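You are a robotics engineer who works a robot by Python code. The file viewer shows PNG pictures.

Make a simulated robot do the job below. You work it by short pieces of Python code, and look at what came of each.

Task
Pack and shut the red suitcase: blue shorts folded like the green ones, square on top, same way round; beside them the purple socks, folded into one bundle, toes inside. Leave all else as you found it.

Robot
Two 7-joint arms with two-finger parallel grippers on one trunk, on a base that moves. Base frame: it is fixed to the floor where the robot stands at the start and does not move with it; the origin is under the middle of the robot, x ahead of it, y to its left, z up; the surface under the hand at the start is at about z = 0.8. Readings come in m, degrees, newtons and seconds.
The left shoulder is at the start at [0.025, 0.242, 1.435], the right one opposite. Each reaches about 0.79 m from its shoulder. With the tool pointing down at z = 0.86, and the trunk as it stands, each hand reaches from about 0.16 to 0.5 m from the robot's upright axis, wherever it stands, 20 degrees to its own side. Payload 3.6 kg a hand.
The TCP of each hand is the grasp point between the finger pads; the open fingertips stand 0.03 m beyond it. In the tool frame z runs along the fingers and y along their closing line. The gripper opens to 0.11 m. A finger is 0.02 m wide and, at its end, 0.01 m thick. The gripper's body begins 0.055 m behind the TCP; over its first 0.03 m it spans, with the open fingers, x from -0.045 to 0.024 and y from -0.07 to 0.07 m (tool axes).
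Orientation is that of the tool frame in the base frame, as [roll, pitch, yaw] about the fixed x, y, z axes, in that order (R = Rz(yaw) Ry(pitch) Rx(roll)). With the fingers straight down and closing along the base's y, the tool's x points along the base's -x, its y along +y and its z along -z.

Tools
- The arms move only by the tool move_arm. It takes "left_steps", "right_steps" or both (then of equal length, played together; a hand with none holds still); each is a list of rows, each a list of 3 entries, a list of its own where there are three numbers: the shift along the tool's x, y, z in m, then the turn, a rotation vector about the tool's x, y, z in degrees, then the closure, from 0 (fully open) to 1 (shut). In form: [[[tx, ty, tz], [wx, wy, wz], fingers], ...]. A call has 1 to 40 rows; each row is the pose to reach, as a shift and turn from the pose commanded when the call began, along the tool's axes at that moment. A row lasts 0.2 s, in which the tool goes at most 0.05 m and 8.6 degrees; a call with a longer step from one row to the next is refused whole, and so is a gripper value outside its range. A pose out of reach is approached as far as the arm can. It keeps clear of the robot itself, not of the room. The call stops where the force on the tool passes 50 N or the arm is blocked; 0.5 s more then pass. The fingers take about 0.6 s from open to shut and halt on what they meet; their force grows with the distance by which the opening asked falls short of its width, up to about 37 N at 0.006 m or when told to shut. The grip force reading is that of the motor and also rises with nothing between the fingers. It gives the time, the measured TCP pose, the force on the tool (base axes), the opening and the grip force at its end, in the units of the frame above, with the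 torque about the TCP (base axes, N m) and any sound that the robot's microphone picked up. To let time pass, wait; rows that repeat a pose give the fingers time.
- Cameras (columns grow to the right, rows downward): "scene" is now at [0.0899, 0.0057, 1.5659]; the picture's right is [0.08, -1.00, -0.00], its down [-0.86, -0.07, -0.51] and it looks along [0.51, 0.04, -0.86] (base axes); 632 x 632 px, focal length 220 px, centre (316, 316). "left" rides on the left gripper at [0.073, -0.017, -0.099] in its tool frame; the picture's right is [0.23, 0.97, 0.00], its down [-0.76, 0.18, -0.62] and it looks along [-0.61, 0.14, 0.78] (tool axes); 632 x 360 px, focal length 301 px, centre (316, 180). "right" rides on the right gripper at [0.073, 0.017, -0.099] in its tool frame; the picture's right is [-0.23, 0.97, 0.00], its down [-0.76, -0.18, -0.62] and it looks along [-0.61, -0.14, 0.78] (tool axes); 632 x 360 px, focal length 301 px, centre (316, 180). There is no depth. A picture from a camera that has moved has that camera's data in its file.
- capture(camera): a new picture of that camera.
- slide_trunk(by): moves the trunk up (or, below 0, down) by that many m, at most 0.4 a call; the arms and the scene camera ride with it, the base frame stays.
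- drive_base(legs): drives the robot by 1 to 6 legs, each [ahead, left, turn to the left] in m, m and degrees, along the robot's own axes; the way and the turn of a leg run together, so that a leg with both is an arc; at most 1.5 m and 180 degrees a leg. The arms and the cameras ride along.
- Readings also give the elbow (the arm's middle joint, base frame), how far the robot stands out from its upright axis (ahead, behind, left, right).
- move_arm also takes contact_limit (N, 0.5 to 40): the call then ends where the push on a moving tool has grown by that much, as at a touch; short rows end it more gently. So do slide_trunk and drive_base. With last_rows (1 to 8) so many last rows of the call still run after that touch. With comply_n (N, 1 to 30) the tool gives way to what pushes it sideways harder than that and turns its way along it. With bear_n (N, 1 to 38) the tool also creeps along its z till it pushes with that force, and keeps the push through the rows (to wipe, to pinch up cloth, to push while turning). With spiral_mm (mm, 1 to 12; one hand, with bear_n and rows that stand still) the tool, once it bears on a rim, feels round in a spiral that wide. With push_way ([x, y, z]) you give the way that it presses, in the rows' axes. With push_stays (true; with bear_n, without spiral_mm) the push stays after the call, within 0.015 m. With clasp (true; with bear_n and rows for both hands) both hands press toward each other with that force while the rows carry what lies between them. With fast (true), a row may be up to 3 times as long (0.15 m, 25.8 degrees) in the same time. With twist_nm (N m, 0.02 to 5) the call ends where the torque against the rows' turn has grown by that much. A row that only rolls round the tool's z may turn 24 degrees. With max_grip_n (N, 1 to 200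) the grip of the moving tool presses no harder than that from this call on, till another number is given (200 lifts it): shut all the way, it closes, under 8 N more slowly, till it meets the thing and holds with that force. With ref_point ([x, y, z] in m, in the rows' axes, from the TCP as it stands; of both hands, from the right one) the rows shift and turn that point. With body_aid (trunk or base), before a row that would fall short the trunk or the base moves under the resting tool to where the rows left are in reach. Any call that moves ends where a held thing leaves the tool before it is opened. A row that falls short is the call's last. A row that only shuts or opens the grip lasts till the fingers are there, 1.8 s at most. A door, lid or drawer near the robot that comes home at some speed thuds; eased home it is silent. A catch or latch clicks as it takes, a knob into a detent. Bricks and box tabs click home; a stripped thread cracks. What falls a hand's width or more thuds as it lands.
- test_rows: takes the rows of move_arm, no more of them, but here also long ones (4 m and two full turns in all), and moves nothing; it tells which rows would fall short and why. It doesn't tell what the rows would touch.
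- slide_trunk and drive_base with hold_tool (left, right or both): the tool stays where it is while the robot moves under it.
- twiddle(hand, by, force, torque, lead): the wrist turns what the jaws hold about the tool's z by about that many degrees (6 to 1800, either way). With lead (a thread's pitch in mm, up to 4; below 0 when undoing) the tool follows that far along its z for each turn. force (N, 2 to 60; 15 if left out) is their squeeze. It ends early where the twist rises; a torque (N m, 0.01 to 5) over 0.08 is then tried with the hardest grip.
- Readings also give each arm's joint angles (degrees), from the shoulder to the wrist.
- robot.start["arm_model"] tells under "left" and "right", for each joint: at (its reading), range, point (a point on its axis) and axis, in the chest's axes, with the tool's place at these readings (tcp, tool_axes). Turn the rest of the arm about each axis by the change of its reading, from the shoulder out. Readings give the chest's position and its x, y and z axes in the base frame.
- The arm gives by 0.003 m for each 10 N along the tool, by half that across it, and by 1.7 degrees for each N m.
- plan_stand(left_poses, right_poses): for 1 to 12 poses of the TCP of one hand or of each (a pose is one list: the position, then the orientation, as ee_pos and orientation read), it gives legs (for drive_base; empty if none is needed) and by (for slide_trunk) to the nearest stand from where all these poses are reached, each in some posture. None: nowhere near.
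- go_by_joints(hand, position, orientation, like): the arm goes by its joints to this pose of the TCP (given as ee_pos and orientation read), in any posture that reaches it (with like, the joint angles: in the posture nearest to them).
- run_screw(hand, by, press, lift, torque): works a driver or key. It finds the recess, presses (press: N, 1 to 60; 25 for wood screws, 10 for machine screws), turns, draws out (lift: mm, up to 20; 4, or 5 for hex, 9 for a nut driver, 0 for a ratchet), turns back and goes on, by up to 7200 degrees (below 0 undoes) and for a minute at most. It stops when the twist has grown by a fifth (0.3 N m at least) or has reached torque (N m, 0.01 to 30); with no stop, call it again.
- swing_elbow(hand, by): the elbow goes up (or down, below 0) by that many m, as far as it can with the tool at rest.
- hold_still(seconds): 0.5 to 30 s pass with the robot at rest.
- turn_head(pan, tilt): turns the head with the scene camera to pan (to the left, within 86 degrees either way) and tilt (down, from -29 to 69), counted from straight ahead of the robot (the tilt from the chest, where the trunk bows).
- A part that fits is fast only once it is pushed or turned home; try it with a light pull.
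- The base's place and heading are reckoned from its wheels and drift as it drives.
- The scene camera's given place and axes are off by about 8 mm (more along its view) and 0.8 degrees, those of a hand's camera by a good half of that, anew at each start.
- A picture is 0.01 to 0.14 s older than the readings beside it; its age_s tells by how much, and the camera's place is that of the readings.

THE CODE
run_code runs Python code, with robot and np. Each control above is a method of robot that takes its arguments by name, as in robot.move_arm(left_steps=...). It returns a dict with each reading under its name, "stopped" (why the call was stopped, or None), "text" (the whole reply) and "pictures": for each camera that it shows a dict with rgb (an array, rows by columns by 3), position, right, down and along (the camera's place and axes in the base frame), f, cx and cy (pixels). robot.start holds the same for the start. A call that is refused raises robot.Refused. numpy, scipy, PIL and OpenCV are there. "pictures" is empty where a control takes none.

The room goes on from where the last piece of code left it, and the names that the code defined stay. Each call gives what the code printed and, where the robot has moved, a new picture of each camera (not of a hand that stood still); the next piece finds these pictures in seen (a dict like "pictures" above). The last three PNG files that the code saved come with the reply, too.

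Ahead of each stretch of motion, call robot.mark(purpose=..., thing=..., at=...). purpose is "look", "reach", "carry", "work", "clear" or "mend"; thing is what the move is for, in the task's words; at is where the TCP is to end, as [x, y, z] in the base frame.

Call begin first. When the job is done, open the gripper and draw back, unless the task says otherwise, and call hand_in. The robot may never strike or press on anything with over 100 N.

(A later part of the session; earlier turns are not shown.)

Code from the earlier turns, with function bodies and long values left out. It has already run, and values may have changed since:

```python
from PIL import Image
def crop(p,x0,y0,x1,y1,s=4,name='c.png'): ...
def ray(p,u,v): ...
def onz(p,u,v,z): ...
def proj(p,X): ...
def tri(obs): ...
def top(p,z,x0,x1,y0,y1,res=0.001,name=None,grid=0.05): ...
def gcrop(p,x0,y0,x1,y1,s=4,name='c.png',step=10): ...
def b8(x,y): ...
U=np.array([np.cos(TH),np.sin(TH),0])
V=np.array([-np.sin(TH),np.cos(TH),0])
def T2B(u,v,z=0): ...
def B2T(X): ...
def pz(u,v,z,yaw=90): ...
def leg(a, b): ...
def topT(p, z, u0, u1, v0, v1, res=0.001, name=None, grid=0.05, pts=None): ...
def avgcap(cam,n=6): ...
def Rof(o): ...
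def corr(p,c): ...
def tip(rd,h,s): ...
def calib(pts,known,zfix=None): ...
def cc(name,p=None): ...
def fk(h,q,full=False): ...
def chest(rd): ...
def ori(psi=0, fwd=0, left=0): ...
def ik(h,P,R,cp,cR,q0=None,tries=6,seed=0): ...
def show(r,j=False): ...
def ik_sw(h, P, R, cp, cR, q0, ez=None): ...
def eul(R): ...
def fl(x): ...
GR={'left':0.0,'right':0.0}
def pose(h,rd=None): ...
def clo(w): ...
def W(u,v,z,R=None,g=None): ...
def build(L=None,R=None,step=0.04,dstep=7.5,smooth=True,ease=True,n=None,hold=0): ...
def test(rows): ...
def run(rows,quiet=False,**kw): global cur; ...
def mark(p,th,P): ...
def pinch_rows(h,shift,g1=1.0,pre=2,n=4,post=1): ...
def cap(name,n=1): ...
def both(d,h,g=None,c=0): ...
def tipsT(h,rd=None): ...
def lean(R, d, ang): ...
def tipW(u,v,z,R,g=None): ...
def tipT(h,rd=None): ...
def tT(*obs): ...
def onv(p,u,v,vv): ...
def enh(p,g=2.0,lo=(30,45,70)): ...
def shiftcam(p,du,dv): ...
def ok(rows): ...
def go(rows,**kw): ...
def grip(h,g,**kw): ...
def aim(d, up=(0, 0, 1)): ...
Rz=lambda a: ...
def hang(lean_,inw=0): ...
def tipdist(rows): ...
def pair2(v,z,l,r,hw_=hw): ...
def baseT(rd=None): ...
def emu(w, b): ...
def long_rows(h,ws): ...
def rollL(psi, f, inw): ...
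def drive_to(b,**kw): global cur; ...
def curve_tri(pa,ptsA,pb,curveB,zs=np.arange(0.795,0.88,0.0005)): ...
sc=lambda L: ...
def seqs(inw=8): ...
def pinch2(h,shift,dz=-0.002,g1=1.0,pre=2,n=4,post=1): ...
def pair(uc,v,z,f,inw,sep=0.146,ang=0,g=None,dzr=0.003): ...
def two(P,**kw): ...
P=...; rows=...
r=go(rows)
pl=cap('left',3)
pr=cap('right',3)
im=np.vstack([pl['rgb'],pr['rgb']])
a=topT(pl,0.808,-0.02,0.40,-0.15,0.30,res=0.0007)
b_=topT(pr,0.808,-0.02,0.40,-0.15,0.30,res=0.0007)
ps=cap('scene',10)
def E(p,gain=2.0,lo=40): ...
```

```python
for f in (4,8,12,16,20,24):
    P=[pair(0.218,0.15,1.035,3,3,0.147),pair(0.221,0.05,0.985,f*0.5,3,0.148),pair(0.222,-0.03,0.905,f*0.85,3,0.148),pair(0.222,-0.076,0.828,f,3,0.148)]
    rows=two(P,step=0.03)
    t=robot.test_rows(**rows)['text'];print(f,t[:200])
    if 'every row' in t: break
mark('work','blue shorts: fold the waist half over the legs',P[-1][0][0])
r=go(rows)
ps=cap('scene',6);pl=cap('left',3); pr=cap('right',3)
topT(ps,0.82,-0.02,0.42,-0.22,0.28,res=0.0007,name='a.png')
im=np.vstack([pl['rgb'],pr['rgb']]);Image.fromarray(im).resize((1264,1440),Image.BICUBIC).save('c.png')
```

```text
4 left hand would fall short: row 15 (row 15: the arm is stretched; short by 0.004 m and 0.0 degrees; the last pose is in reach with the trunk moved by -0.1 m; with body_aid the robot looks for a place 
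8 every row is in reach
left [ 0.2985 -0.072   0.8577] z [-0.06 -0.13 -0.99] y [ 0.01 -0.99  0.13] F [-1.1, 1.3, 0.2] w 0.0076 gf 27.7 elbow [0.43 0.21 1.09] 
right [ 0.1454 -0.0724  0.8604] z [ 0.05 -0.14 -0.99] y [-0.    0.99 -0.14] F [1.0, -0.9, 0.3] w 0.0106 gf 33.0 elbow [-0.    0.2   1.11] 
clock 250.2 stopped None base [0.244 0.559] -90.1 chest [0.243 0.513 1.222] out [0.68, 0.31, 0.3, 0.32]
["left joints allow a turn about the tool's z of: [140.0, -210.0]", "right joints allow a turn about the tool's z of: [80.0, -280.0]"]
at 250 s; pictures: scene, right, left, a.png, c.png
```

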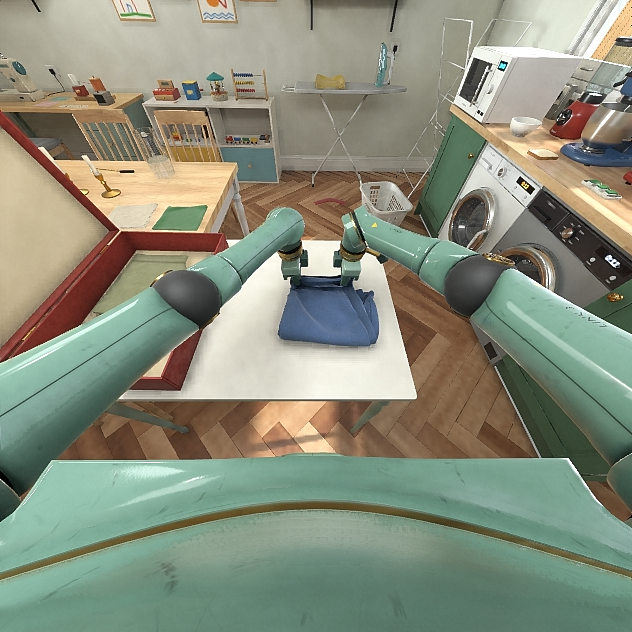

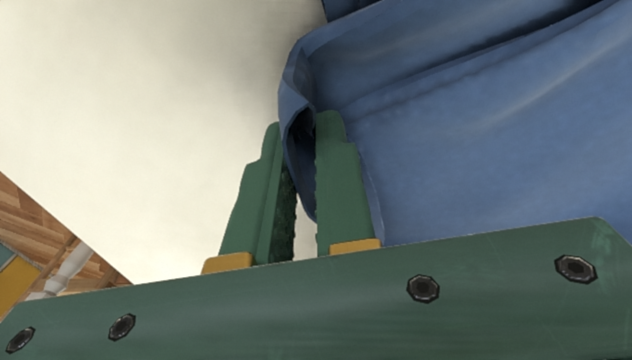

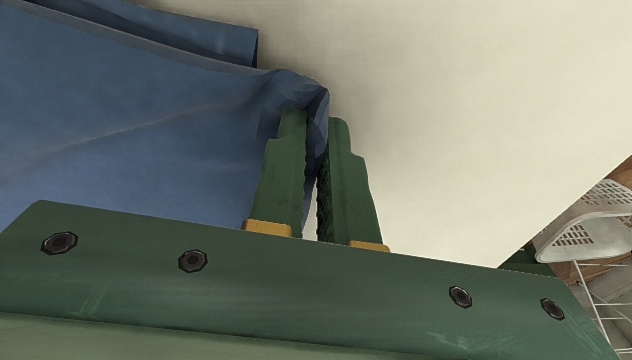

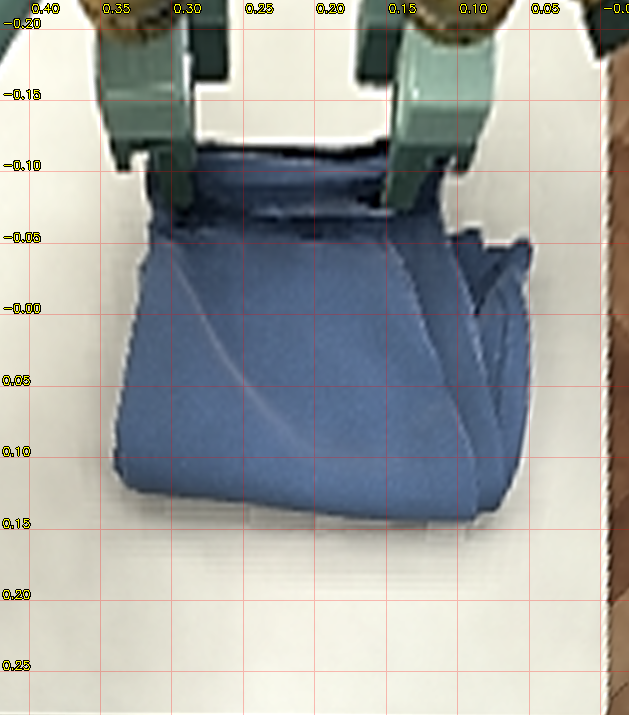

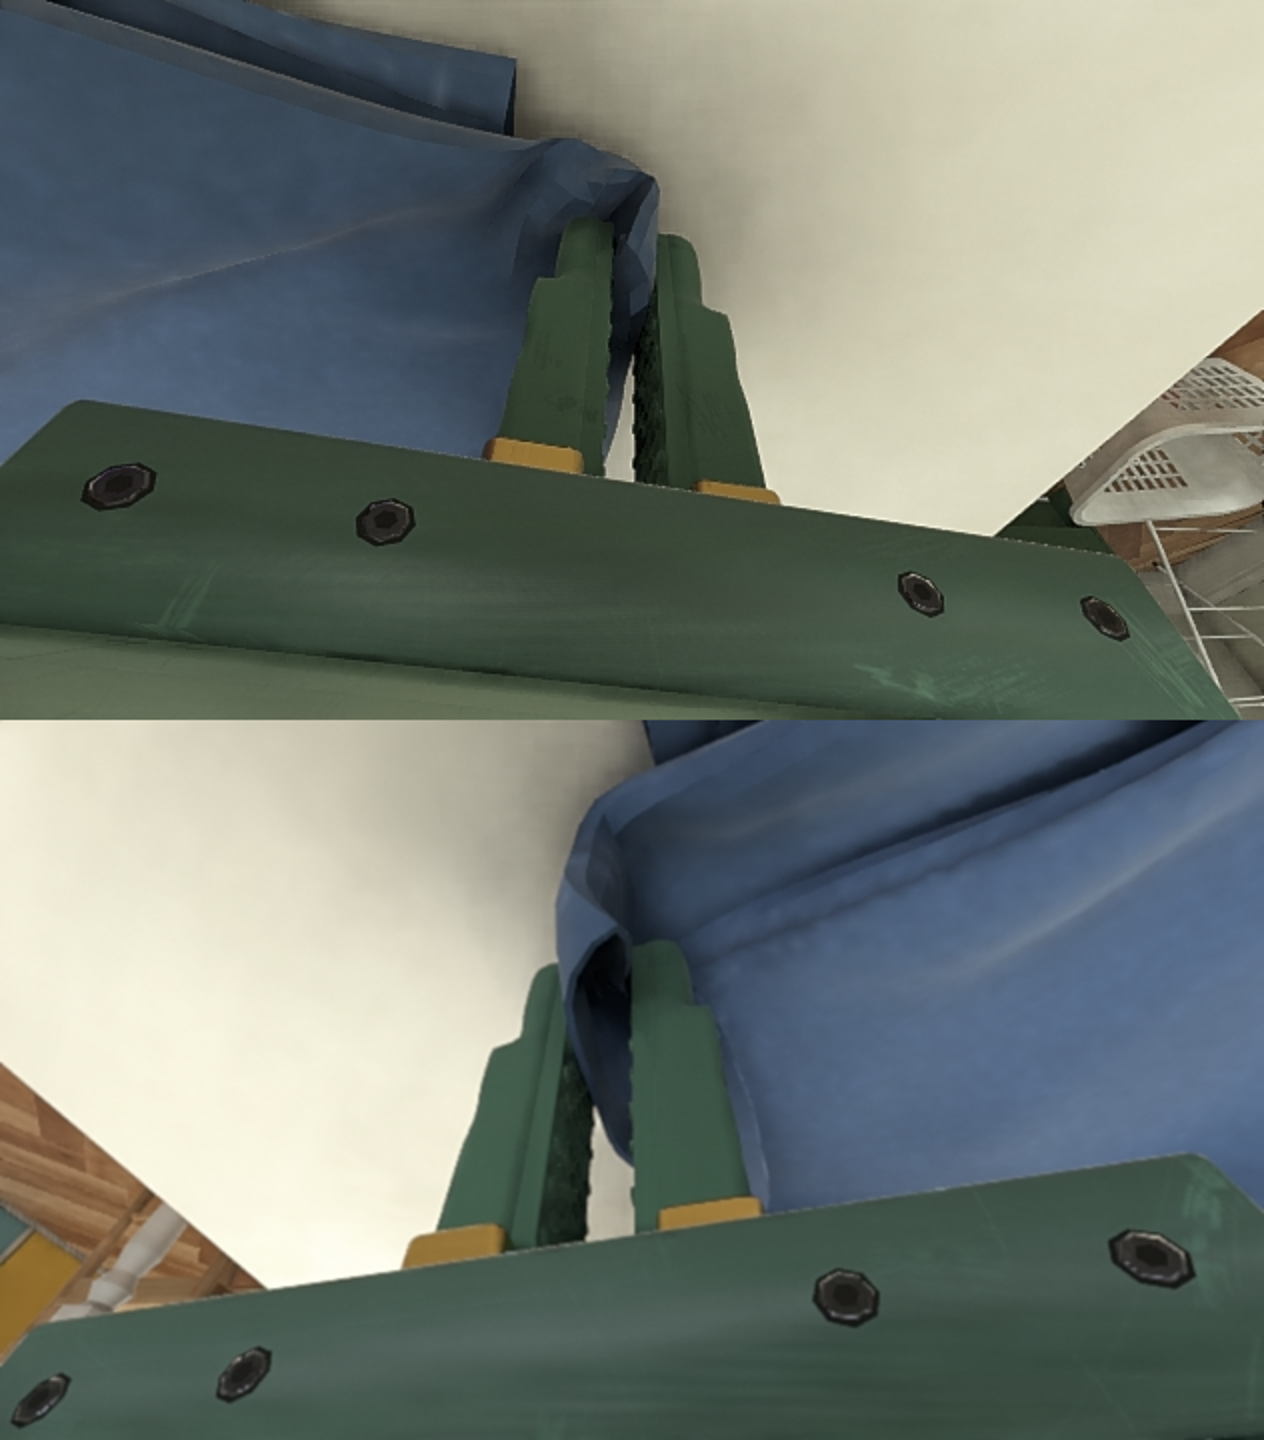

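```python
def pair2(uL,vL,uR,vR,z,f,lL,lR,ang=0,g=None,dzr=0.003):
    return tipW(uL,vL,z,ori(-90-ang,f,lL),g),tipW(uR,vR,z+dzr,ori(-270-ang,f,lR),g)
def tst(P,b=None):
    L=[p[0] for p in P];R=[p[1] for p in P]
    if b: L=[emu(w,b) for w in L];R=[emu(w,b) for w in R]
    return robot.test_rows(left_steps=long_rows('left',L),right_steps=long_rows('right',R))['text']
for f in (20,30,40,50):
  for lL,lR in ((0,5),(10,10),(10,20)):
    P=[pair2(0.30,-0.06,0.14,-0.06,0.90,10,-3,3),pair2(0.30,0.13,0.11,0.15,0.88,f,lL,lR,4),pair2(0.30,0.11,0.11,0.125,0.82,f,lL,lR,4),pair2(0.32,0.05,0.13,0.065,1.0,f*0.7,lL,lR,4),pair2(0.42,0.03,0.23,0.03,1.15,f*0.7,lL,lR,0)]
    print(f,lL,lR,tst(P)[:330])
```

```text
20 0 5 every row is in reach
20 10 10 every row is in reach
20 10 20 every row is in reach
30 0 5 right hand would fall short: row 2, 3 (row 2: joint 5, 7 at its end (1 is at the shoulder); short by 0.029 m and 3.0 degrees; another posture of the arm reaches the last pose; with body_aid the robot looks for a place from which the rows are in reach)
30 10 10 right hand would fall short: row 2, 3 (row 2: joint 5, 7 at its end (1 is at the shoulder); short by 0.028 m and 3.0 degrees; another posture of the arm reaches the last pose; with body_aid the robot looks for a place from which the rows are in reach)
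30 10 20 right hand would fall short: row 2, 3 (row 2: joint 5, 7 at its end (1 is at the shoulder); short by 0.023 m and 3.0 degrees; another posture of the arm reaches the last pose; with body_aid the robot looks for a place from which the rows are in reach)
40 0 5 right hand would fall short: row 2, 3, 4 (row 2: joint 5, 7 at its end (1 is at the shoulder); short by 0.068 m and 9.0 degrees; another posture of the arm reaches the last pose; with body_aid the robot looks for a place from which the rows are in reach)
40 10 10 right hand would fall short: row 2, 3, 4 (row 2: joint 5, 7 at its end (1 is at the shoulder); short by 0.069 m and 9.0 degrees; another posture of the arm reaches the last pose; with body_aid the robot looks for a place from which the rows are in reach)
40 10 20 right hand would fall short: row 2, 3, 4 (row 2: joint 5, 7 at its end (1 is at the shoulder); short by 0.067 m and 10.0 degrees; another posture of the arm reaches the last pose; with body_aid the robot looks for a place from which the rows are in reach)
50 0 5 right hand would fall short: row 2, 3, 4 (row 2: joint 5, 7 at its end (1 is at the shoulder); short by 0.097 m and 17.0 degrees; another posture of the arm reaches the last pose; with body_aid the robot looks for a place from which the rows are in reach)
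50 10 10 right hand would fall short: row 2, 3, 4 (row 2: joint 5, 7 at its end (1 is at the shoulder); short by 0.097 m and 17.0 degrees; another posture of the arm reaches the last pose; with body_aid the robot looks for a place from which the rows are in reach)
50 10 20 right hand would fall short: row 2, 3, 4 (row 2: joint 5, 7 at its end (1 is at the shoulder); short by 0.097 m and 19.0 degrees; another posture of the arm reaches the last pose; with body_aid the robot looks for a place from which the rows are in reach)
at 250 s; pictures: scene
```

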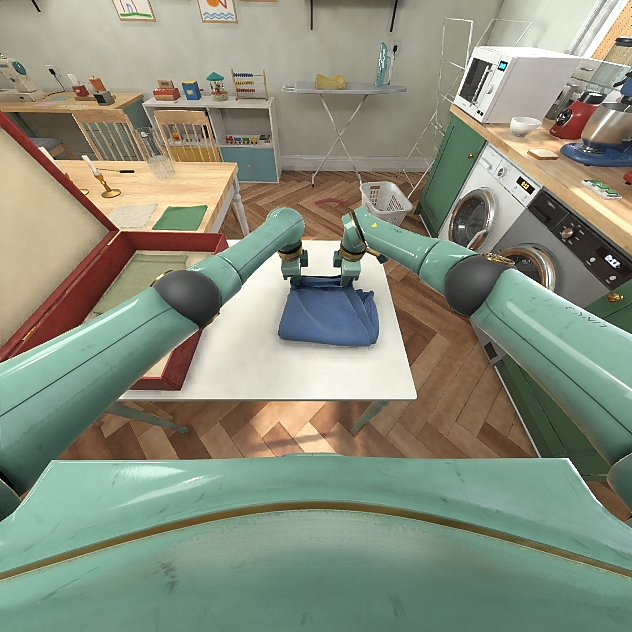

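```python
def place_seq(f0,f1,lL=12,lR=12,uL=0.862,uR=0.66):
    return [pair2(uL-0.06,0.0,uR-0.06,0.0,1.15,15,lL,lR),pair2(uL,-0.2,uR,-0.2,1.14,f0,lL,lR),pair2(uL,-0.21,uR,-0.21,1.06,f0,lL,lR),pair2(uL,-0.1,uR,-0.1,0.97,(f0+f1)/2,lL,lR),pair2(uL,0.02,uR,0.02,0.84,f1,lL,lR)]
for b in [(0.60,0.49,8),(0.64,0.49,8),(0.68,0.50,8),(0.64,0.49,0)]:
    for f0,f1 in ((20,20),(30,25),(40,30)):
        print(b,f0,f1,tst(place_seq(f0,f1),b)[:260].replace('\n',' | '))
```

```text
(0.6, 0.49, 8) 20 20 every row is in reach
(0.6, 0.49, 8) 30 25 every row is in reach
(0.6, 0.49, 8) 40 30 right hand would fall short: row 5 (row 5: joint 5, 7 at its end (1 is at the shoulder); short by 0.063 m and 1.0 degrees; another posture of the arm reaches the last pose; with body_aid the robot looks for a place from which the rows are in reach)
(0.64, 0.49, 8) 20 20 every row is in reach
(0.64, 0.49, 8) 30 25 every row is in reach
(0.64, 0.49, 8) 40 30 right hand would fall short: row 5 (row 5: joint 5, 7 at its end (1 is at the shoulder); short by 0.067 m and 1.0 degrees; another posture of the arm reaches the last pose; with body_aid the robot looks for a place from which the rows are in reach)
(0.68, 0.5, 8) 20 20 left hand would fall short: row 2, 3 (row 2: the arm is stretched; short by 0.013 m and 0.0 degrees; another posture of the arm reaches the last pose; with body_aid the robot looks for a place from which the rows are in reach)
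(0.68, 0.5, 8) 30 25 every row is in reach
(0.68, 0.5, 8) 40 30 right hand would fall short: row 5 (row 5: joint 5, 7 at its end (1 is at the shoulder); short by 0.056 m and 1.0 degrees; another posture of the arm reaches the last pose; with body_aid the robot looks for a place from which the rows are in reach)
(0.64, 0.49, 0) 20 20 every row is in reach
(0.64, 0.49, 0) 30 25 every row is in reach
(0.64, 0.49, 0) 40 30 right hand would fall short: row 5 (row 5: joint 5, 7 at its end (1 is at the shoulder); short by 0.024 m and 0.0 degrees; another posture of the arm reaches the last pose; with body_aid the robot looks for a place from which the rows are in reach)
at 250 s; pictures: scene
```

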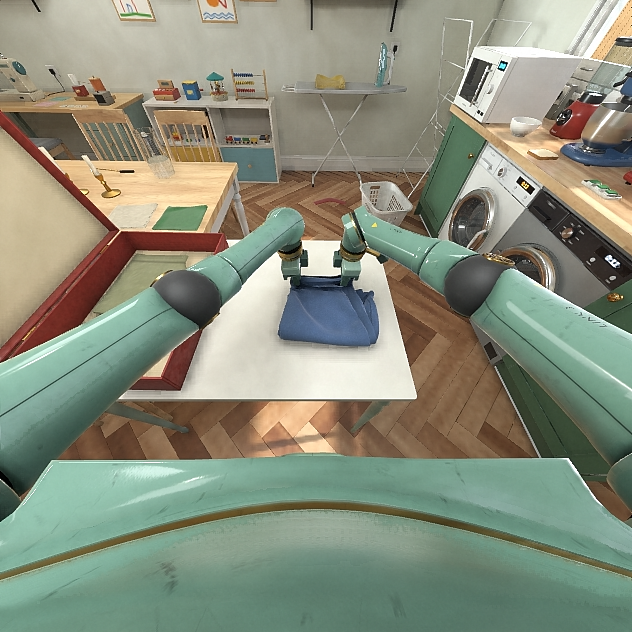

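```python
g1=clo(0.035);g2=clo(0.055)
P=[pair2(0.298,-0.079,0.148,-0.077,0.820,9,-3,3,0,1.0),pair2(0.299,-0.09,0.148,-0.088,0.820,11,-3,3,0,g1),pair2(0.30,-0.125,0.148,-0.122,0.826,17,-3,3,0,g1),pair2(0.302,-0.125,0.146,-0.122,0.865,17,-2,3,0,g1)]
rows=two(P,step=0.02,hold=0)
P2=[pair2(0.306,-0.06,0.135,-0.055,0.905,17,2,4,1,g2),pair2(0.314,0.09,0.11,0.105,0.895,18,8,6,4,g2)]
print(tst(P+P2))
mark('clear','blue shorts: let go of the waistband',P[-1][0][0])
rows=two(P+P2,step=0.028)
print(len(rows['left_steps']),[round(r_[2],2) for r_ in rows['left_steps']])
```

```text
left hand would fall short: row 3 (row 3: the arm is stretched; short by 0.01 m and 2.0 degrees; another posture of the arm reaches the last pose; with body_aid the robot looks for a place from which the rows are in reach)
13 [0.79, 0.68, 0.68, 0.66, 0.6, 0.54, 0.5, 0.5, 0.5, 0.5, 0.5, 0.5, 0.5]
at 250 s; pictures: scene
```

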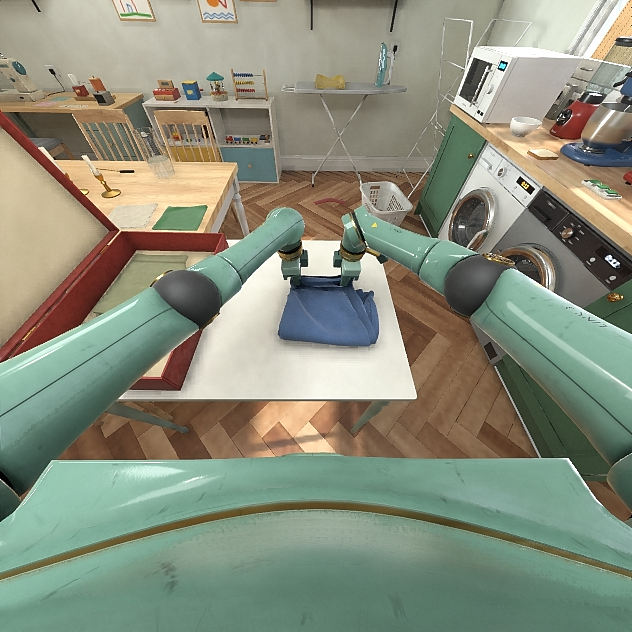

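```python
rows=two([pair2(0.298,-0.080,0.148,-0.078,0.821,10,-3,3,0,1.0)],n=1)
for h in rows: rows[h]=rows[h]+[[rows[h][0][0],rows[h][0][1],g1]]
r=go(rows,quiet=True)
P=[pair2(0.30,-0.118,0.148,-0.118,0.826,20,-3,3,0,g1),pair2(0.302,-0.122,0.146,-0.122,0.865,20,-2,3,0,g1)]
P2=[pair2(0.306,-0.06,0.135,-0.055,0.905,18,2,4,1,g2),pair2(0.314,0.09,0.11,0.105,0.895,18,8,6,4,g2)]
r=go(two(P+P2,step=0.03))
ps=cap('scene',6);pl=cap('left',3); pr=cap('right',3)
topT(ps,0.82,-0.02,0.42,-0.22,0.28,res=0.0007,name='a.png')
im=np.vstack([pl['rgb'],pr['rgb']]);Image.fromarray(im).resize((1264,1440),Image.BICUBIC).save('c.png')
```

```text
left [0.3098 0.0993 0.9233] z [ 0.14 -0.31 -0.94] y [-0.09 -0.95  0.3 ] F [0.0, 0.3, -0.3] w 0.0548 gf 0.1 elbow [0.54 0.26 1.02] 
right [0.1061 0.1133 0.9263] z [ 0.1  -0.31 -0.95] y [ 0.08  0.95 -0.3 ] F [-0.5, -0.5, 0.1] w 0.0548 gf 0.1 elbow [-0.19  0.27  1.12] 
clock 254.3 stopped None base [0.244 0.559] -90.1 chest [0.243 0.513 1.222] out [0.5, 0.31, 0.36, 0.49]
["left joints allow a turn about the tool's z of: [200.0, -170.0]", "right joints allow a turn about the tool's z of: [40.0, -360.0]"]
at 254 s; pictures: scene, right, left, a.png, c.png
```

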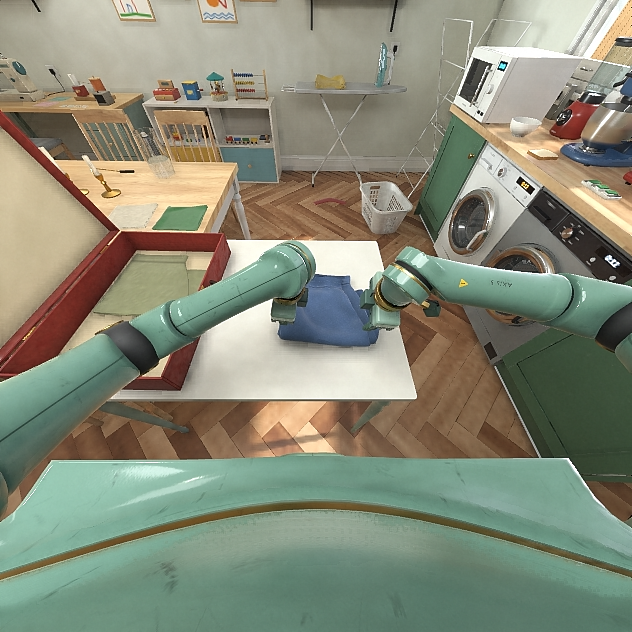

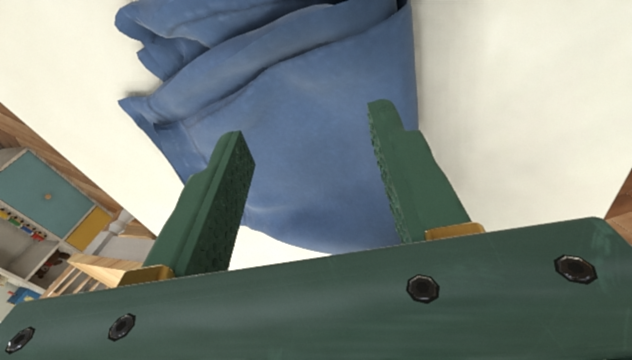

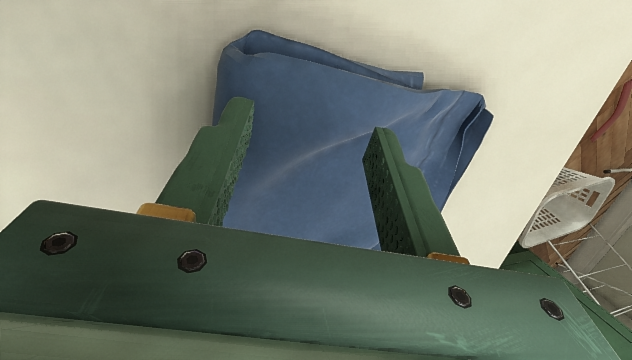

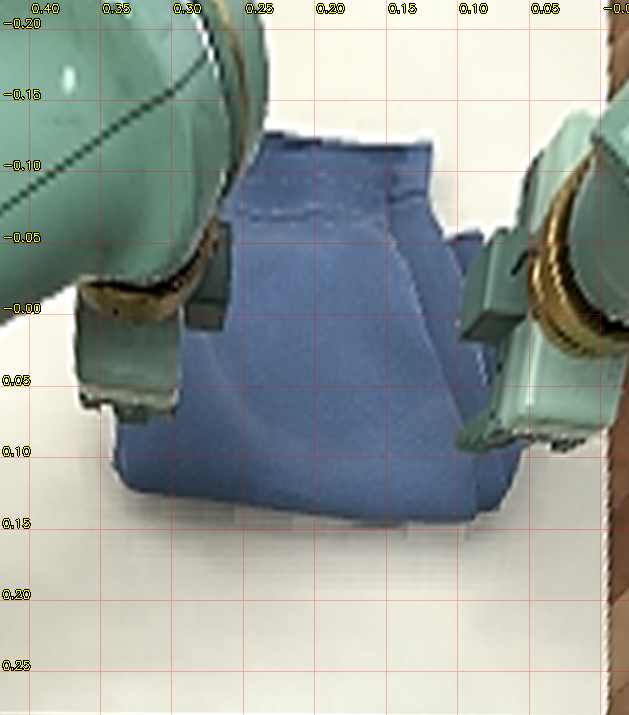

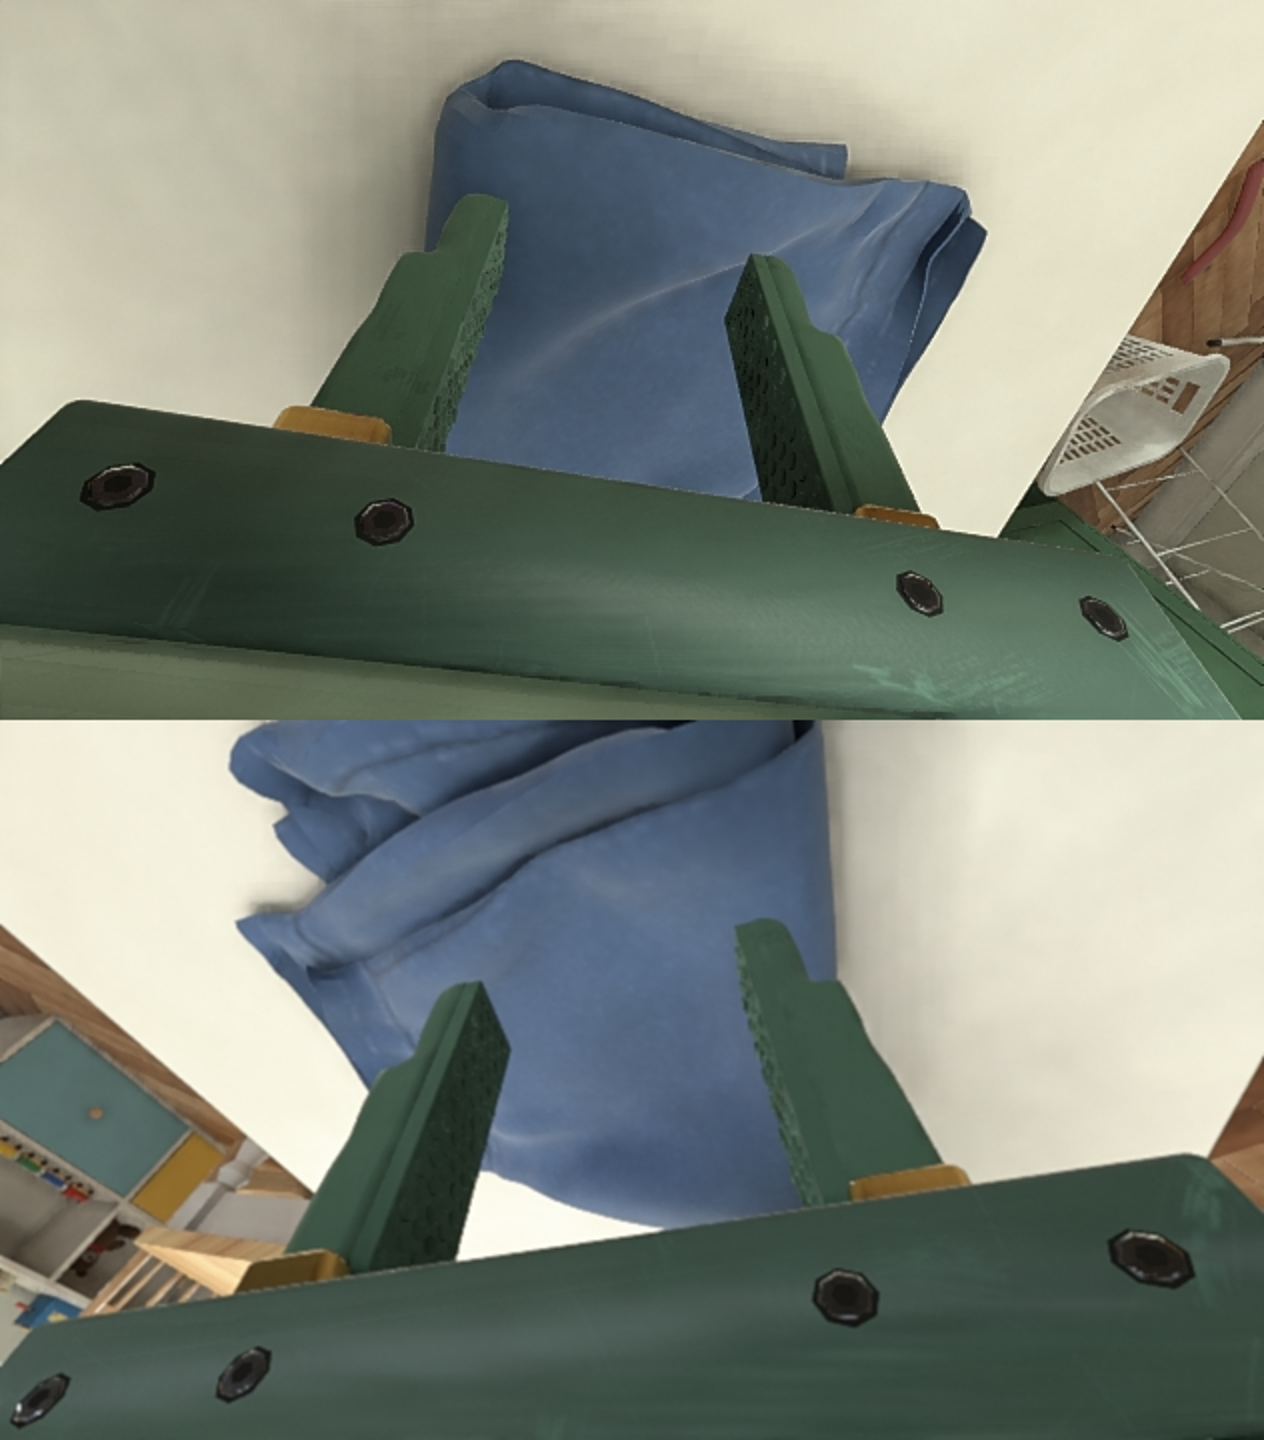

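```python
a=topT(pl,0.82,0.02,0.40,-0.16,0.20,res=0.0006)
b_=topT(pr,0.82,0.02,0.40,-0.16,0.20,res=0.0006)
Image.fromarray(np.hstack([a,b_])).save('a.png')
ps=cap('scene',10)
topT(E(ps,1.6,20),0.822,0.54,0.96,-0.28,0.16,res=0.0006,name='b.png')
gcrop(E(ps,1.8,20),270,265,390,355,9,'c.png')
```

```text
at 254 s; pictures: a.png, b.png, c.png
```

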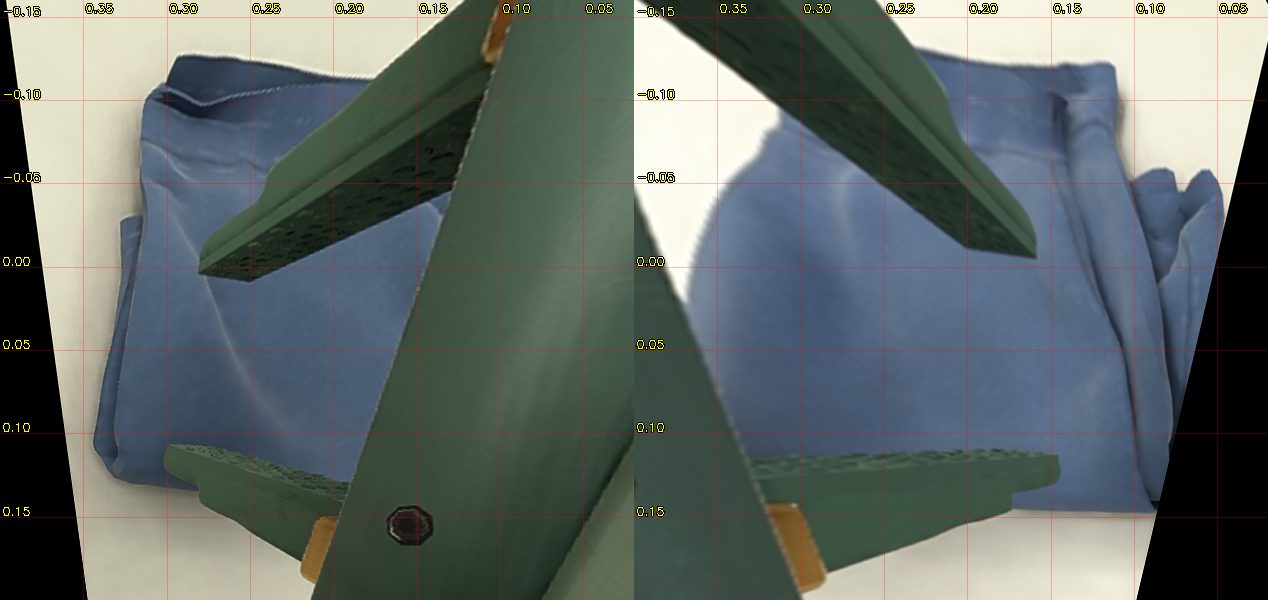

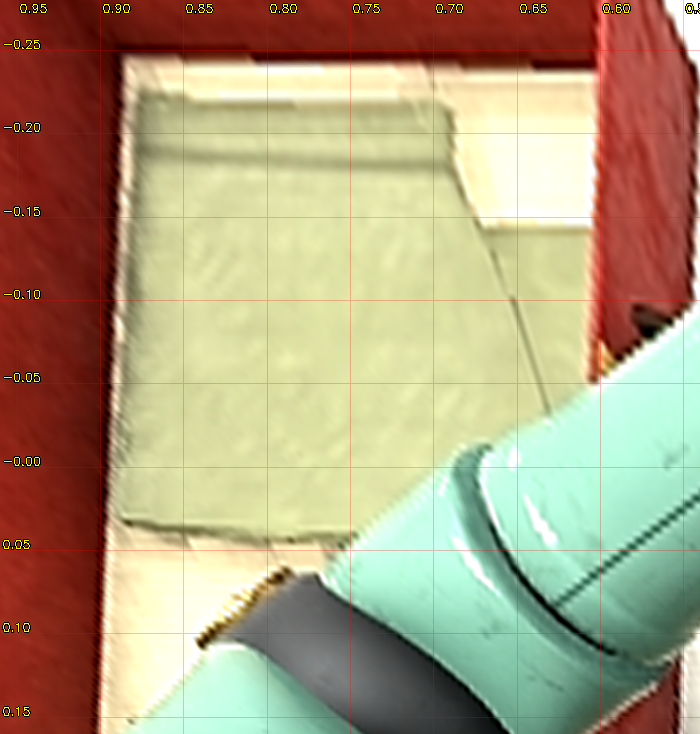

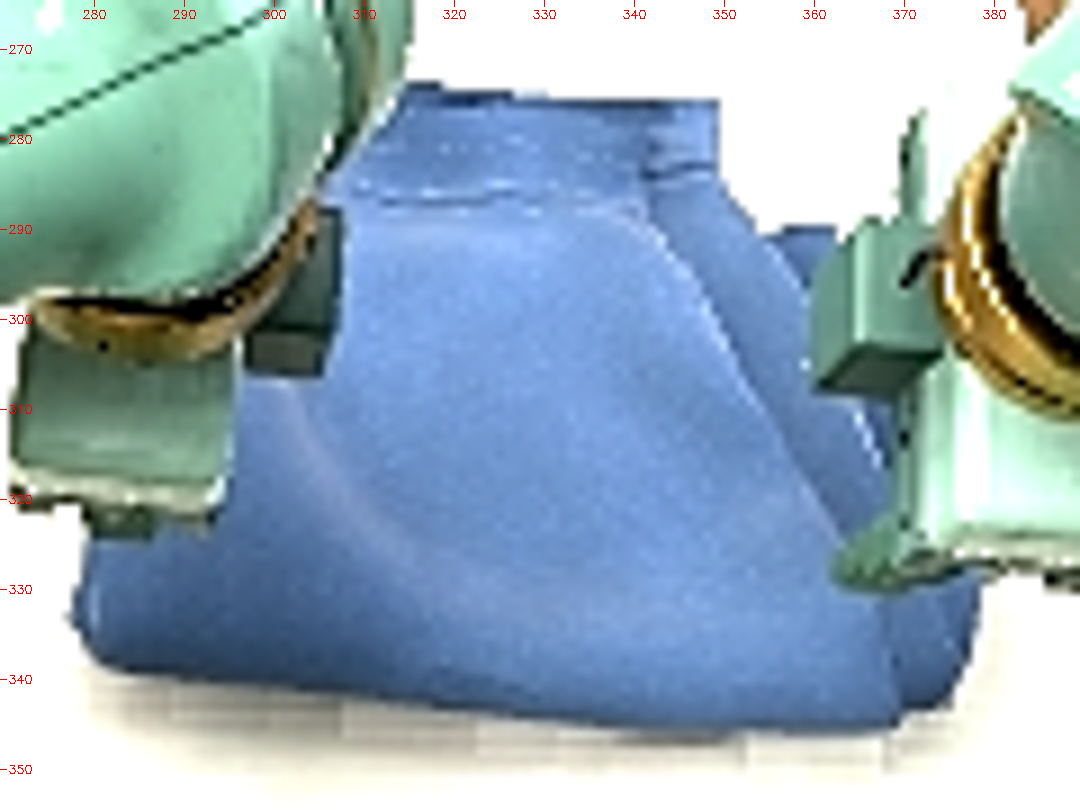

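```python
g=clo(0.052)
P=[pair2(0.308,0.122,0.112,0.139,0.852,20,8,5,4,g),pair2(0.308,0.105,0.112,0.122,0.8135,20,8,5,4,g,dzr=0.0035)]
mark('reach','blue shorts: cross fold',P[-1][0][0])
r=go(two(P,step=0.018))
print(np.round(tipsT('left'),3)[[0,2,4,6]],np.round(tipsT('right'),3)[[0,2,4,6]])
pl=cap('left',3); pr=cap('right',3)
im=np.vstack([pl['rgb'],pr['rgb']]);Image.fromarray(im).resize((1264,1440),Image.BICUBIC).save('c.png')
```

```text
left [0.3039 0.1152 0.8415] z [ 0.13 -0.33 -0.93] y [-0.09 -0.94  0.32] F [0.5, 0.7, 0.3] w 0.0518 gf 0.0 elbow [0.55 0.29 0.99] 
right [0.1096 0.1327 0.845 ] z [ 0.09 -0.34 -0.94] y [ 0.08  0.94 -0.33] F [-0.3, 0.0, 0.3] w 0.0516 gf 0.1 elbow [-0.18  0.27  1.1 ] 
clock 256.1 stopped None base [0.244 0.559] -90.1 chest [0.243 0.513 1.221] out [0.49, 0.31, 0.37, 0.49]
["left joints allow a turn about the tool's z of: [200.0, -160.0]", "right joints allow a turn about the tool's z of: [10.0, -360.0]"]
[[0.296 0.081 0.82 ]
 [0.315 0.08  0.823]
 [0.3   0.13  0.804]
 [0.32  0.129 0.807]] [[0.124 0.146 0.809]
 [0.105 0.147 0.807]
 [0.12  0.098 0.827]
 [0.1   0.099 0.824]]
at 256 s; pictures: scene, right, left, c.png
```

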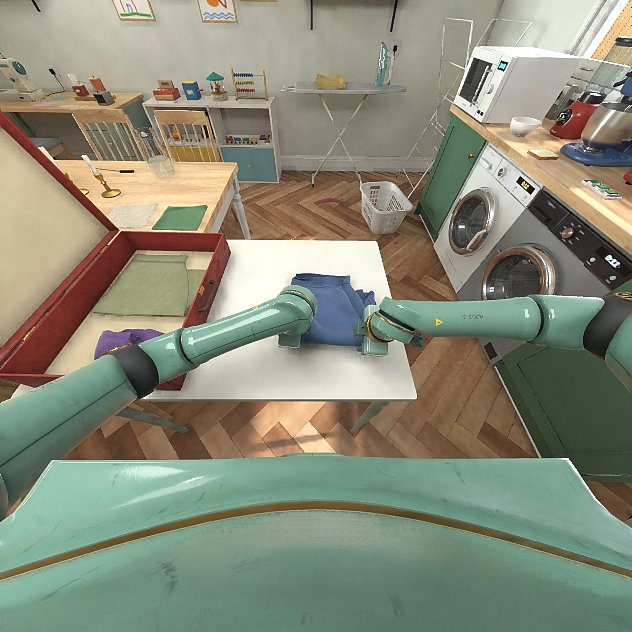

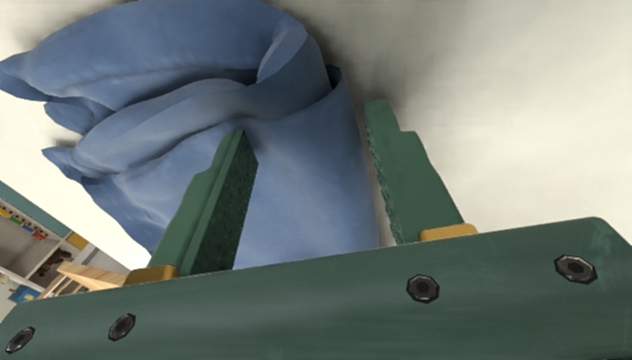

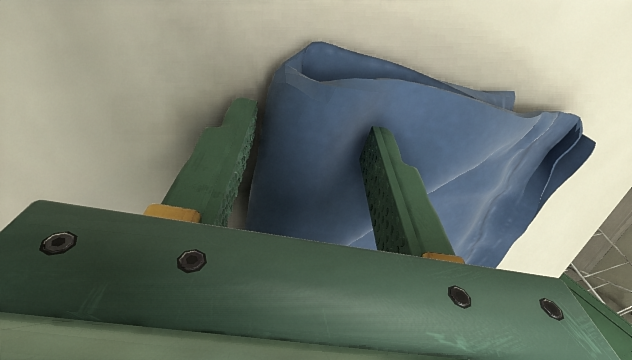

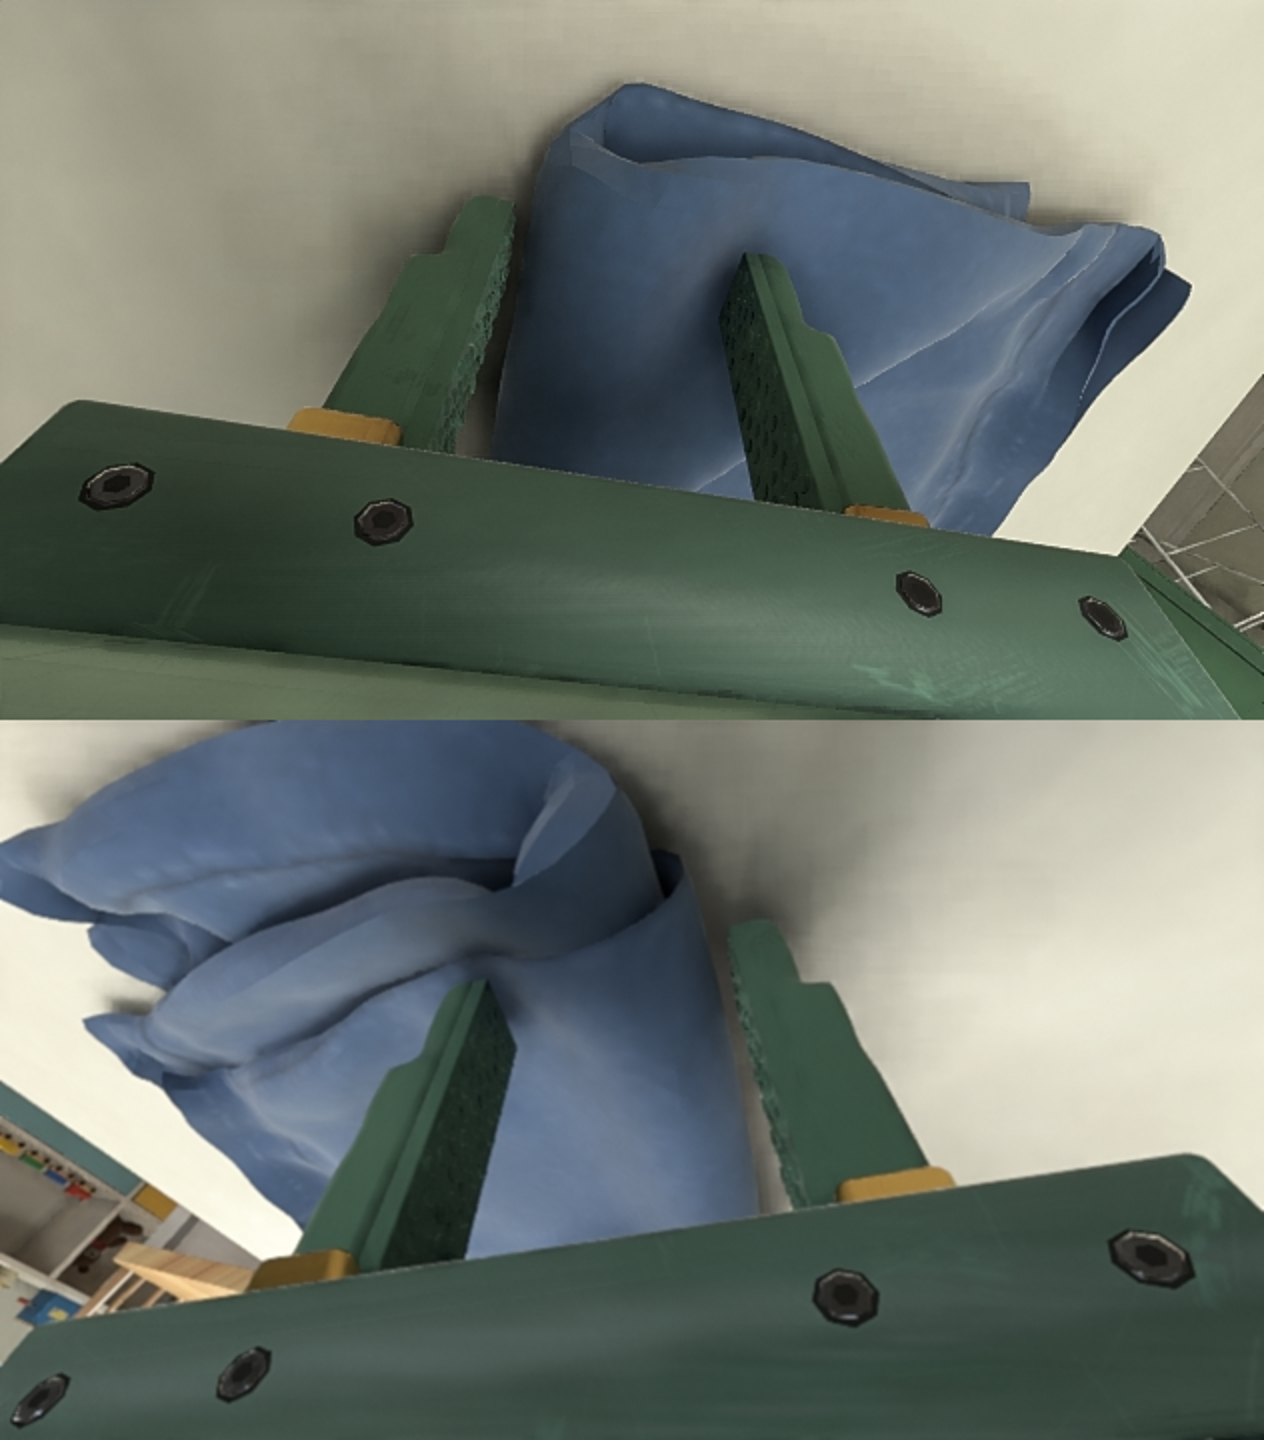

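```python
mark('work','blue shorts: pinch the cross fold',T2B(0.304,0.103,0.84))
r=run(dict(left_steps=pinch2('left',(-0.001,-0.013),dz=0.0,pre=2),right_steps=pinch2('right',(-0.001,-0.013),dz=0.0,pre=2)),bear_n=3)
print(np.round(tipsT('left'),3)[[0,2,4,6]],np.round(tipsT('right'),3)[[0,2,4,6]])
pl=cap('left',3); pr=cap('right',3)
im=np.vstack([pl['rgb'],pr['rgb']]);Image.fromarray(im).resize((1264,1440),Image.BICUBIC).save('c.png')
```

```text
left [0.3024 0.1012 0.8407] z [ 0.13 -0.34 -0.93] y [-0.09 -0.94  0.32] F [0.4, 1.3, 2.5] w 0.01 gf 36.1 elbow [0.54 0.28 1.  ] 
right [0.1092 0.1191 0.8447] z [ 0.09 -0.34 -0.94] y [ 0.08  0.94 -0.34] F [0.3, 0.7, 2.0] w 0.011 gf 37.1 elbow [-0.17  0.26  1.1 ] 
clock 257.9 stopped None base [0.244 0.559] -90.1 chest [0.243 0.514 1.221] out [0.49, 0.31, 0.36, 0.48]
["left joints allow a turn about the tool's z of: [200.0, -160.0]", "right joints allow a turn about the tool's z of: [20.0, -360.0]"]
[[0.296 0.087 0.813]
 [0.316 0.086 0.816]
 [0.297 0.096 0.81 ]
 [0.317 0.095 0.813]] [[0.122 0.114 0.816]
 [0.102 0.114 0.814]
 [0.121 0.103 0.82 ]
 [0.101 0.104 0.817]]
at 258 s; pictures: scene, right, left, c.png
```

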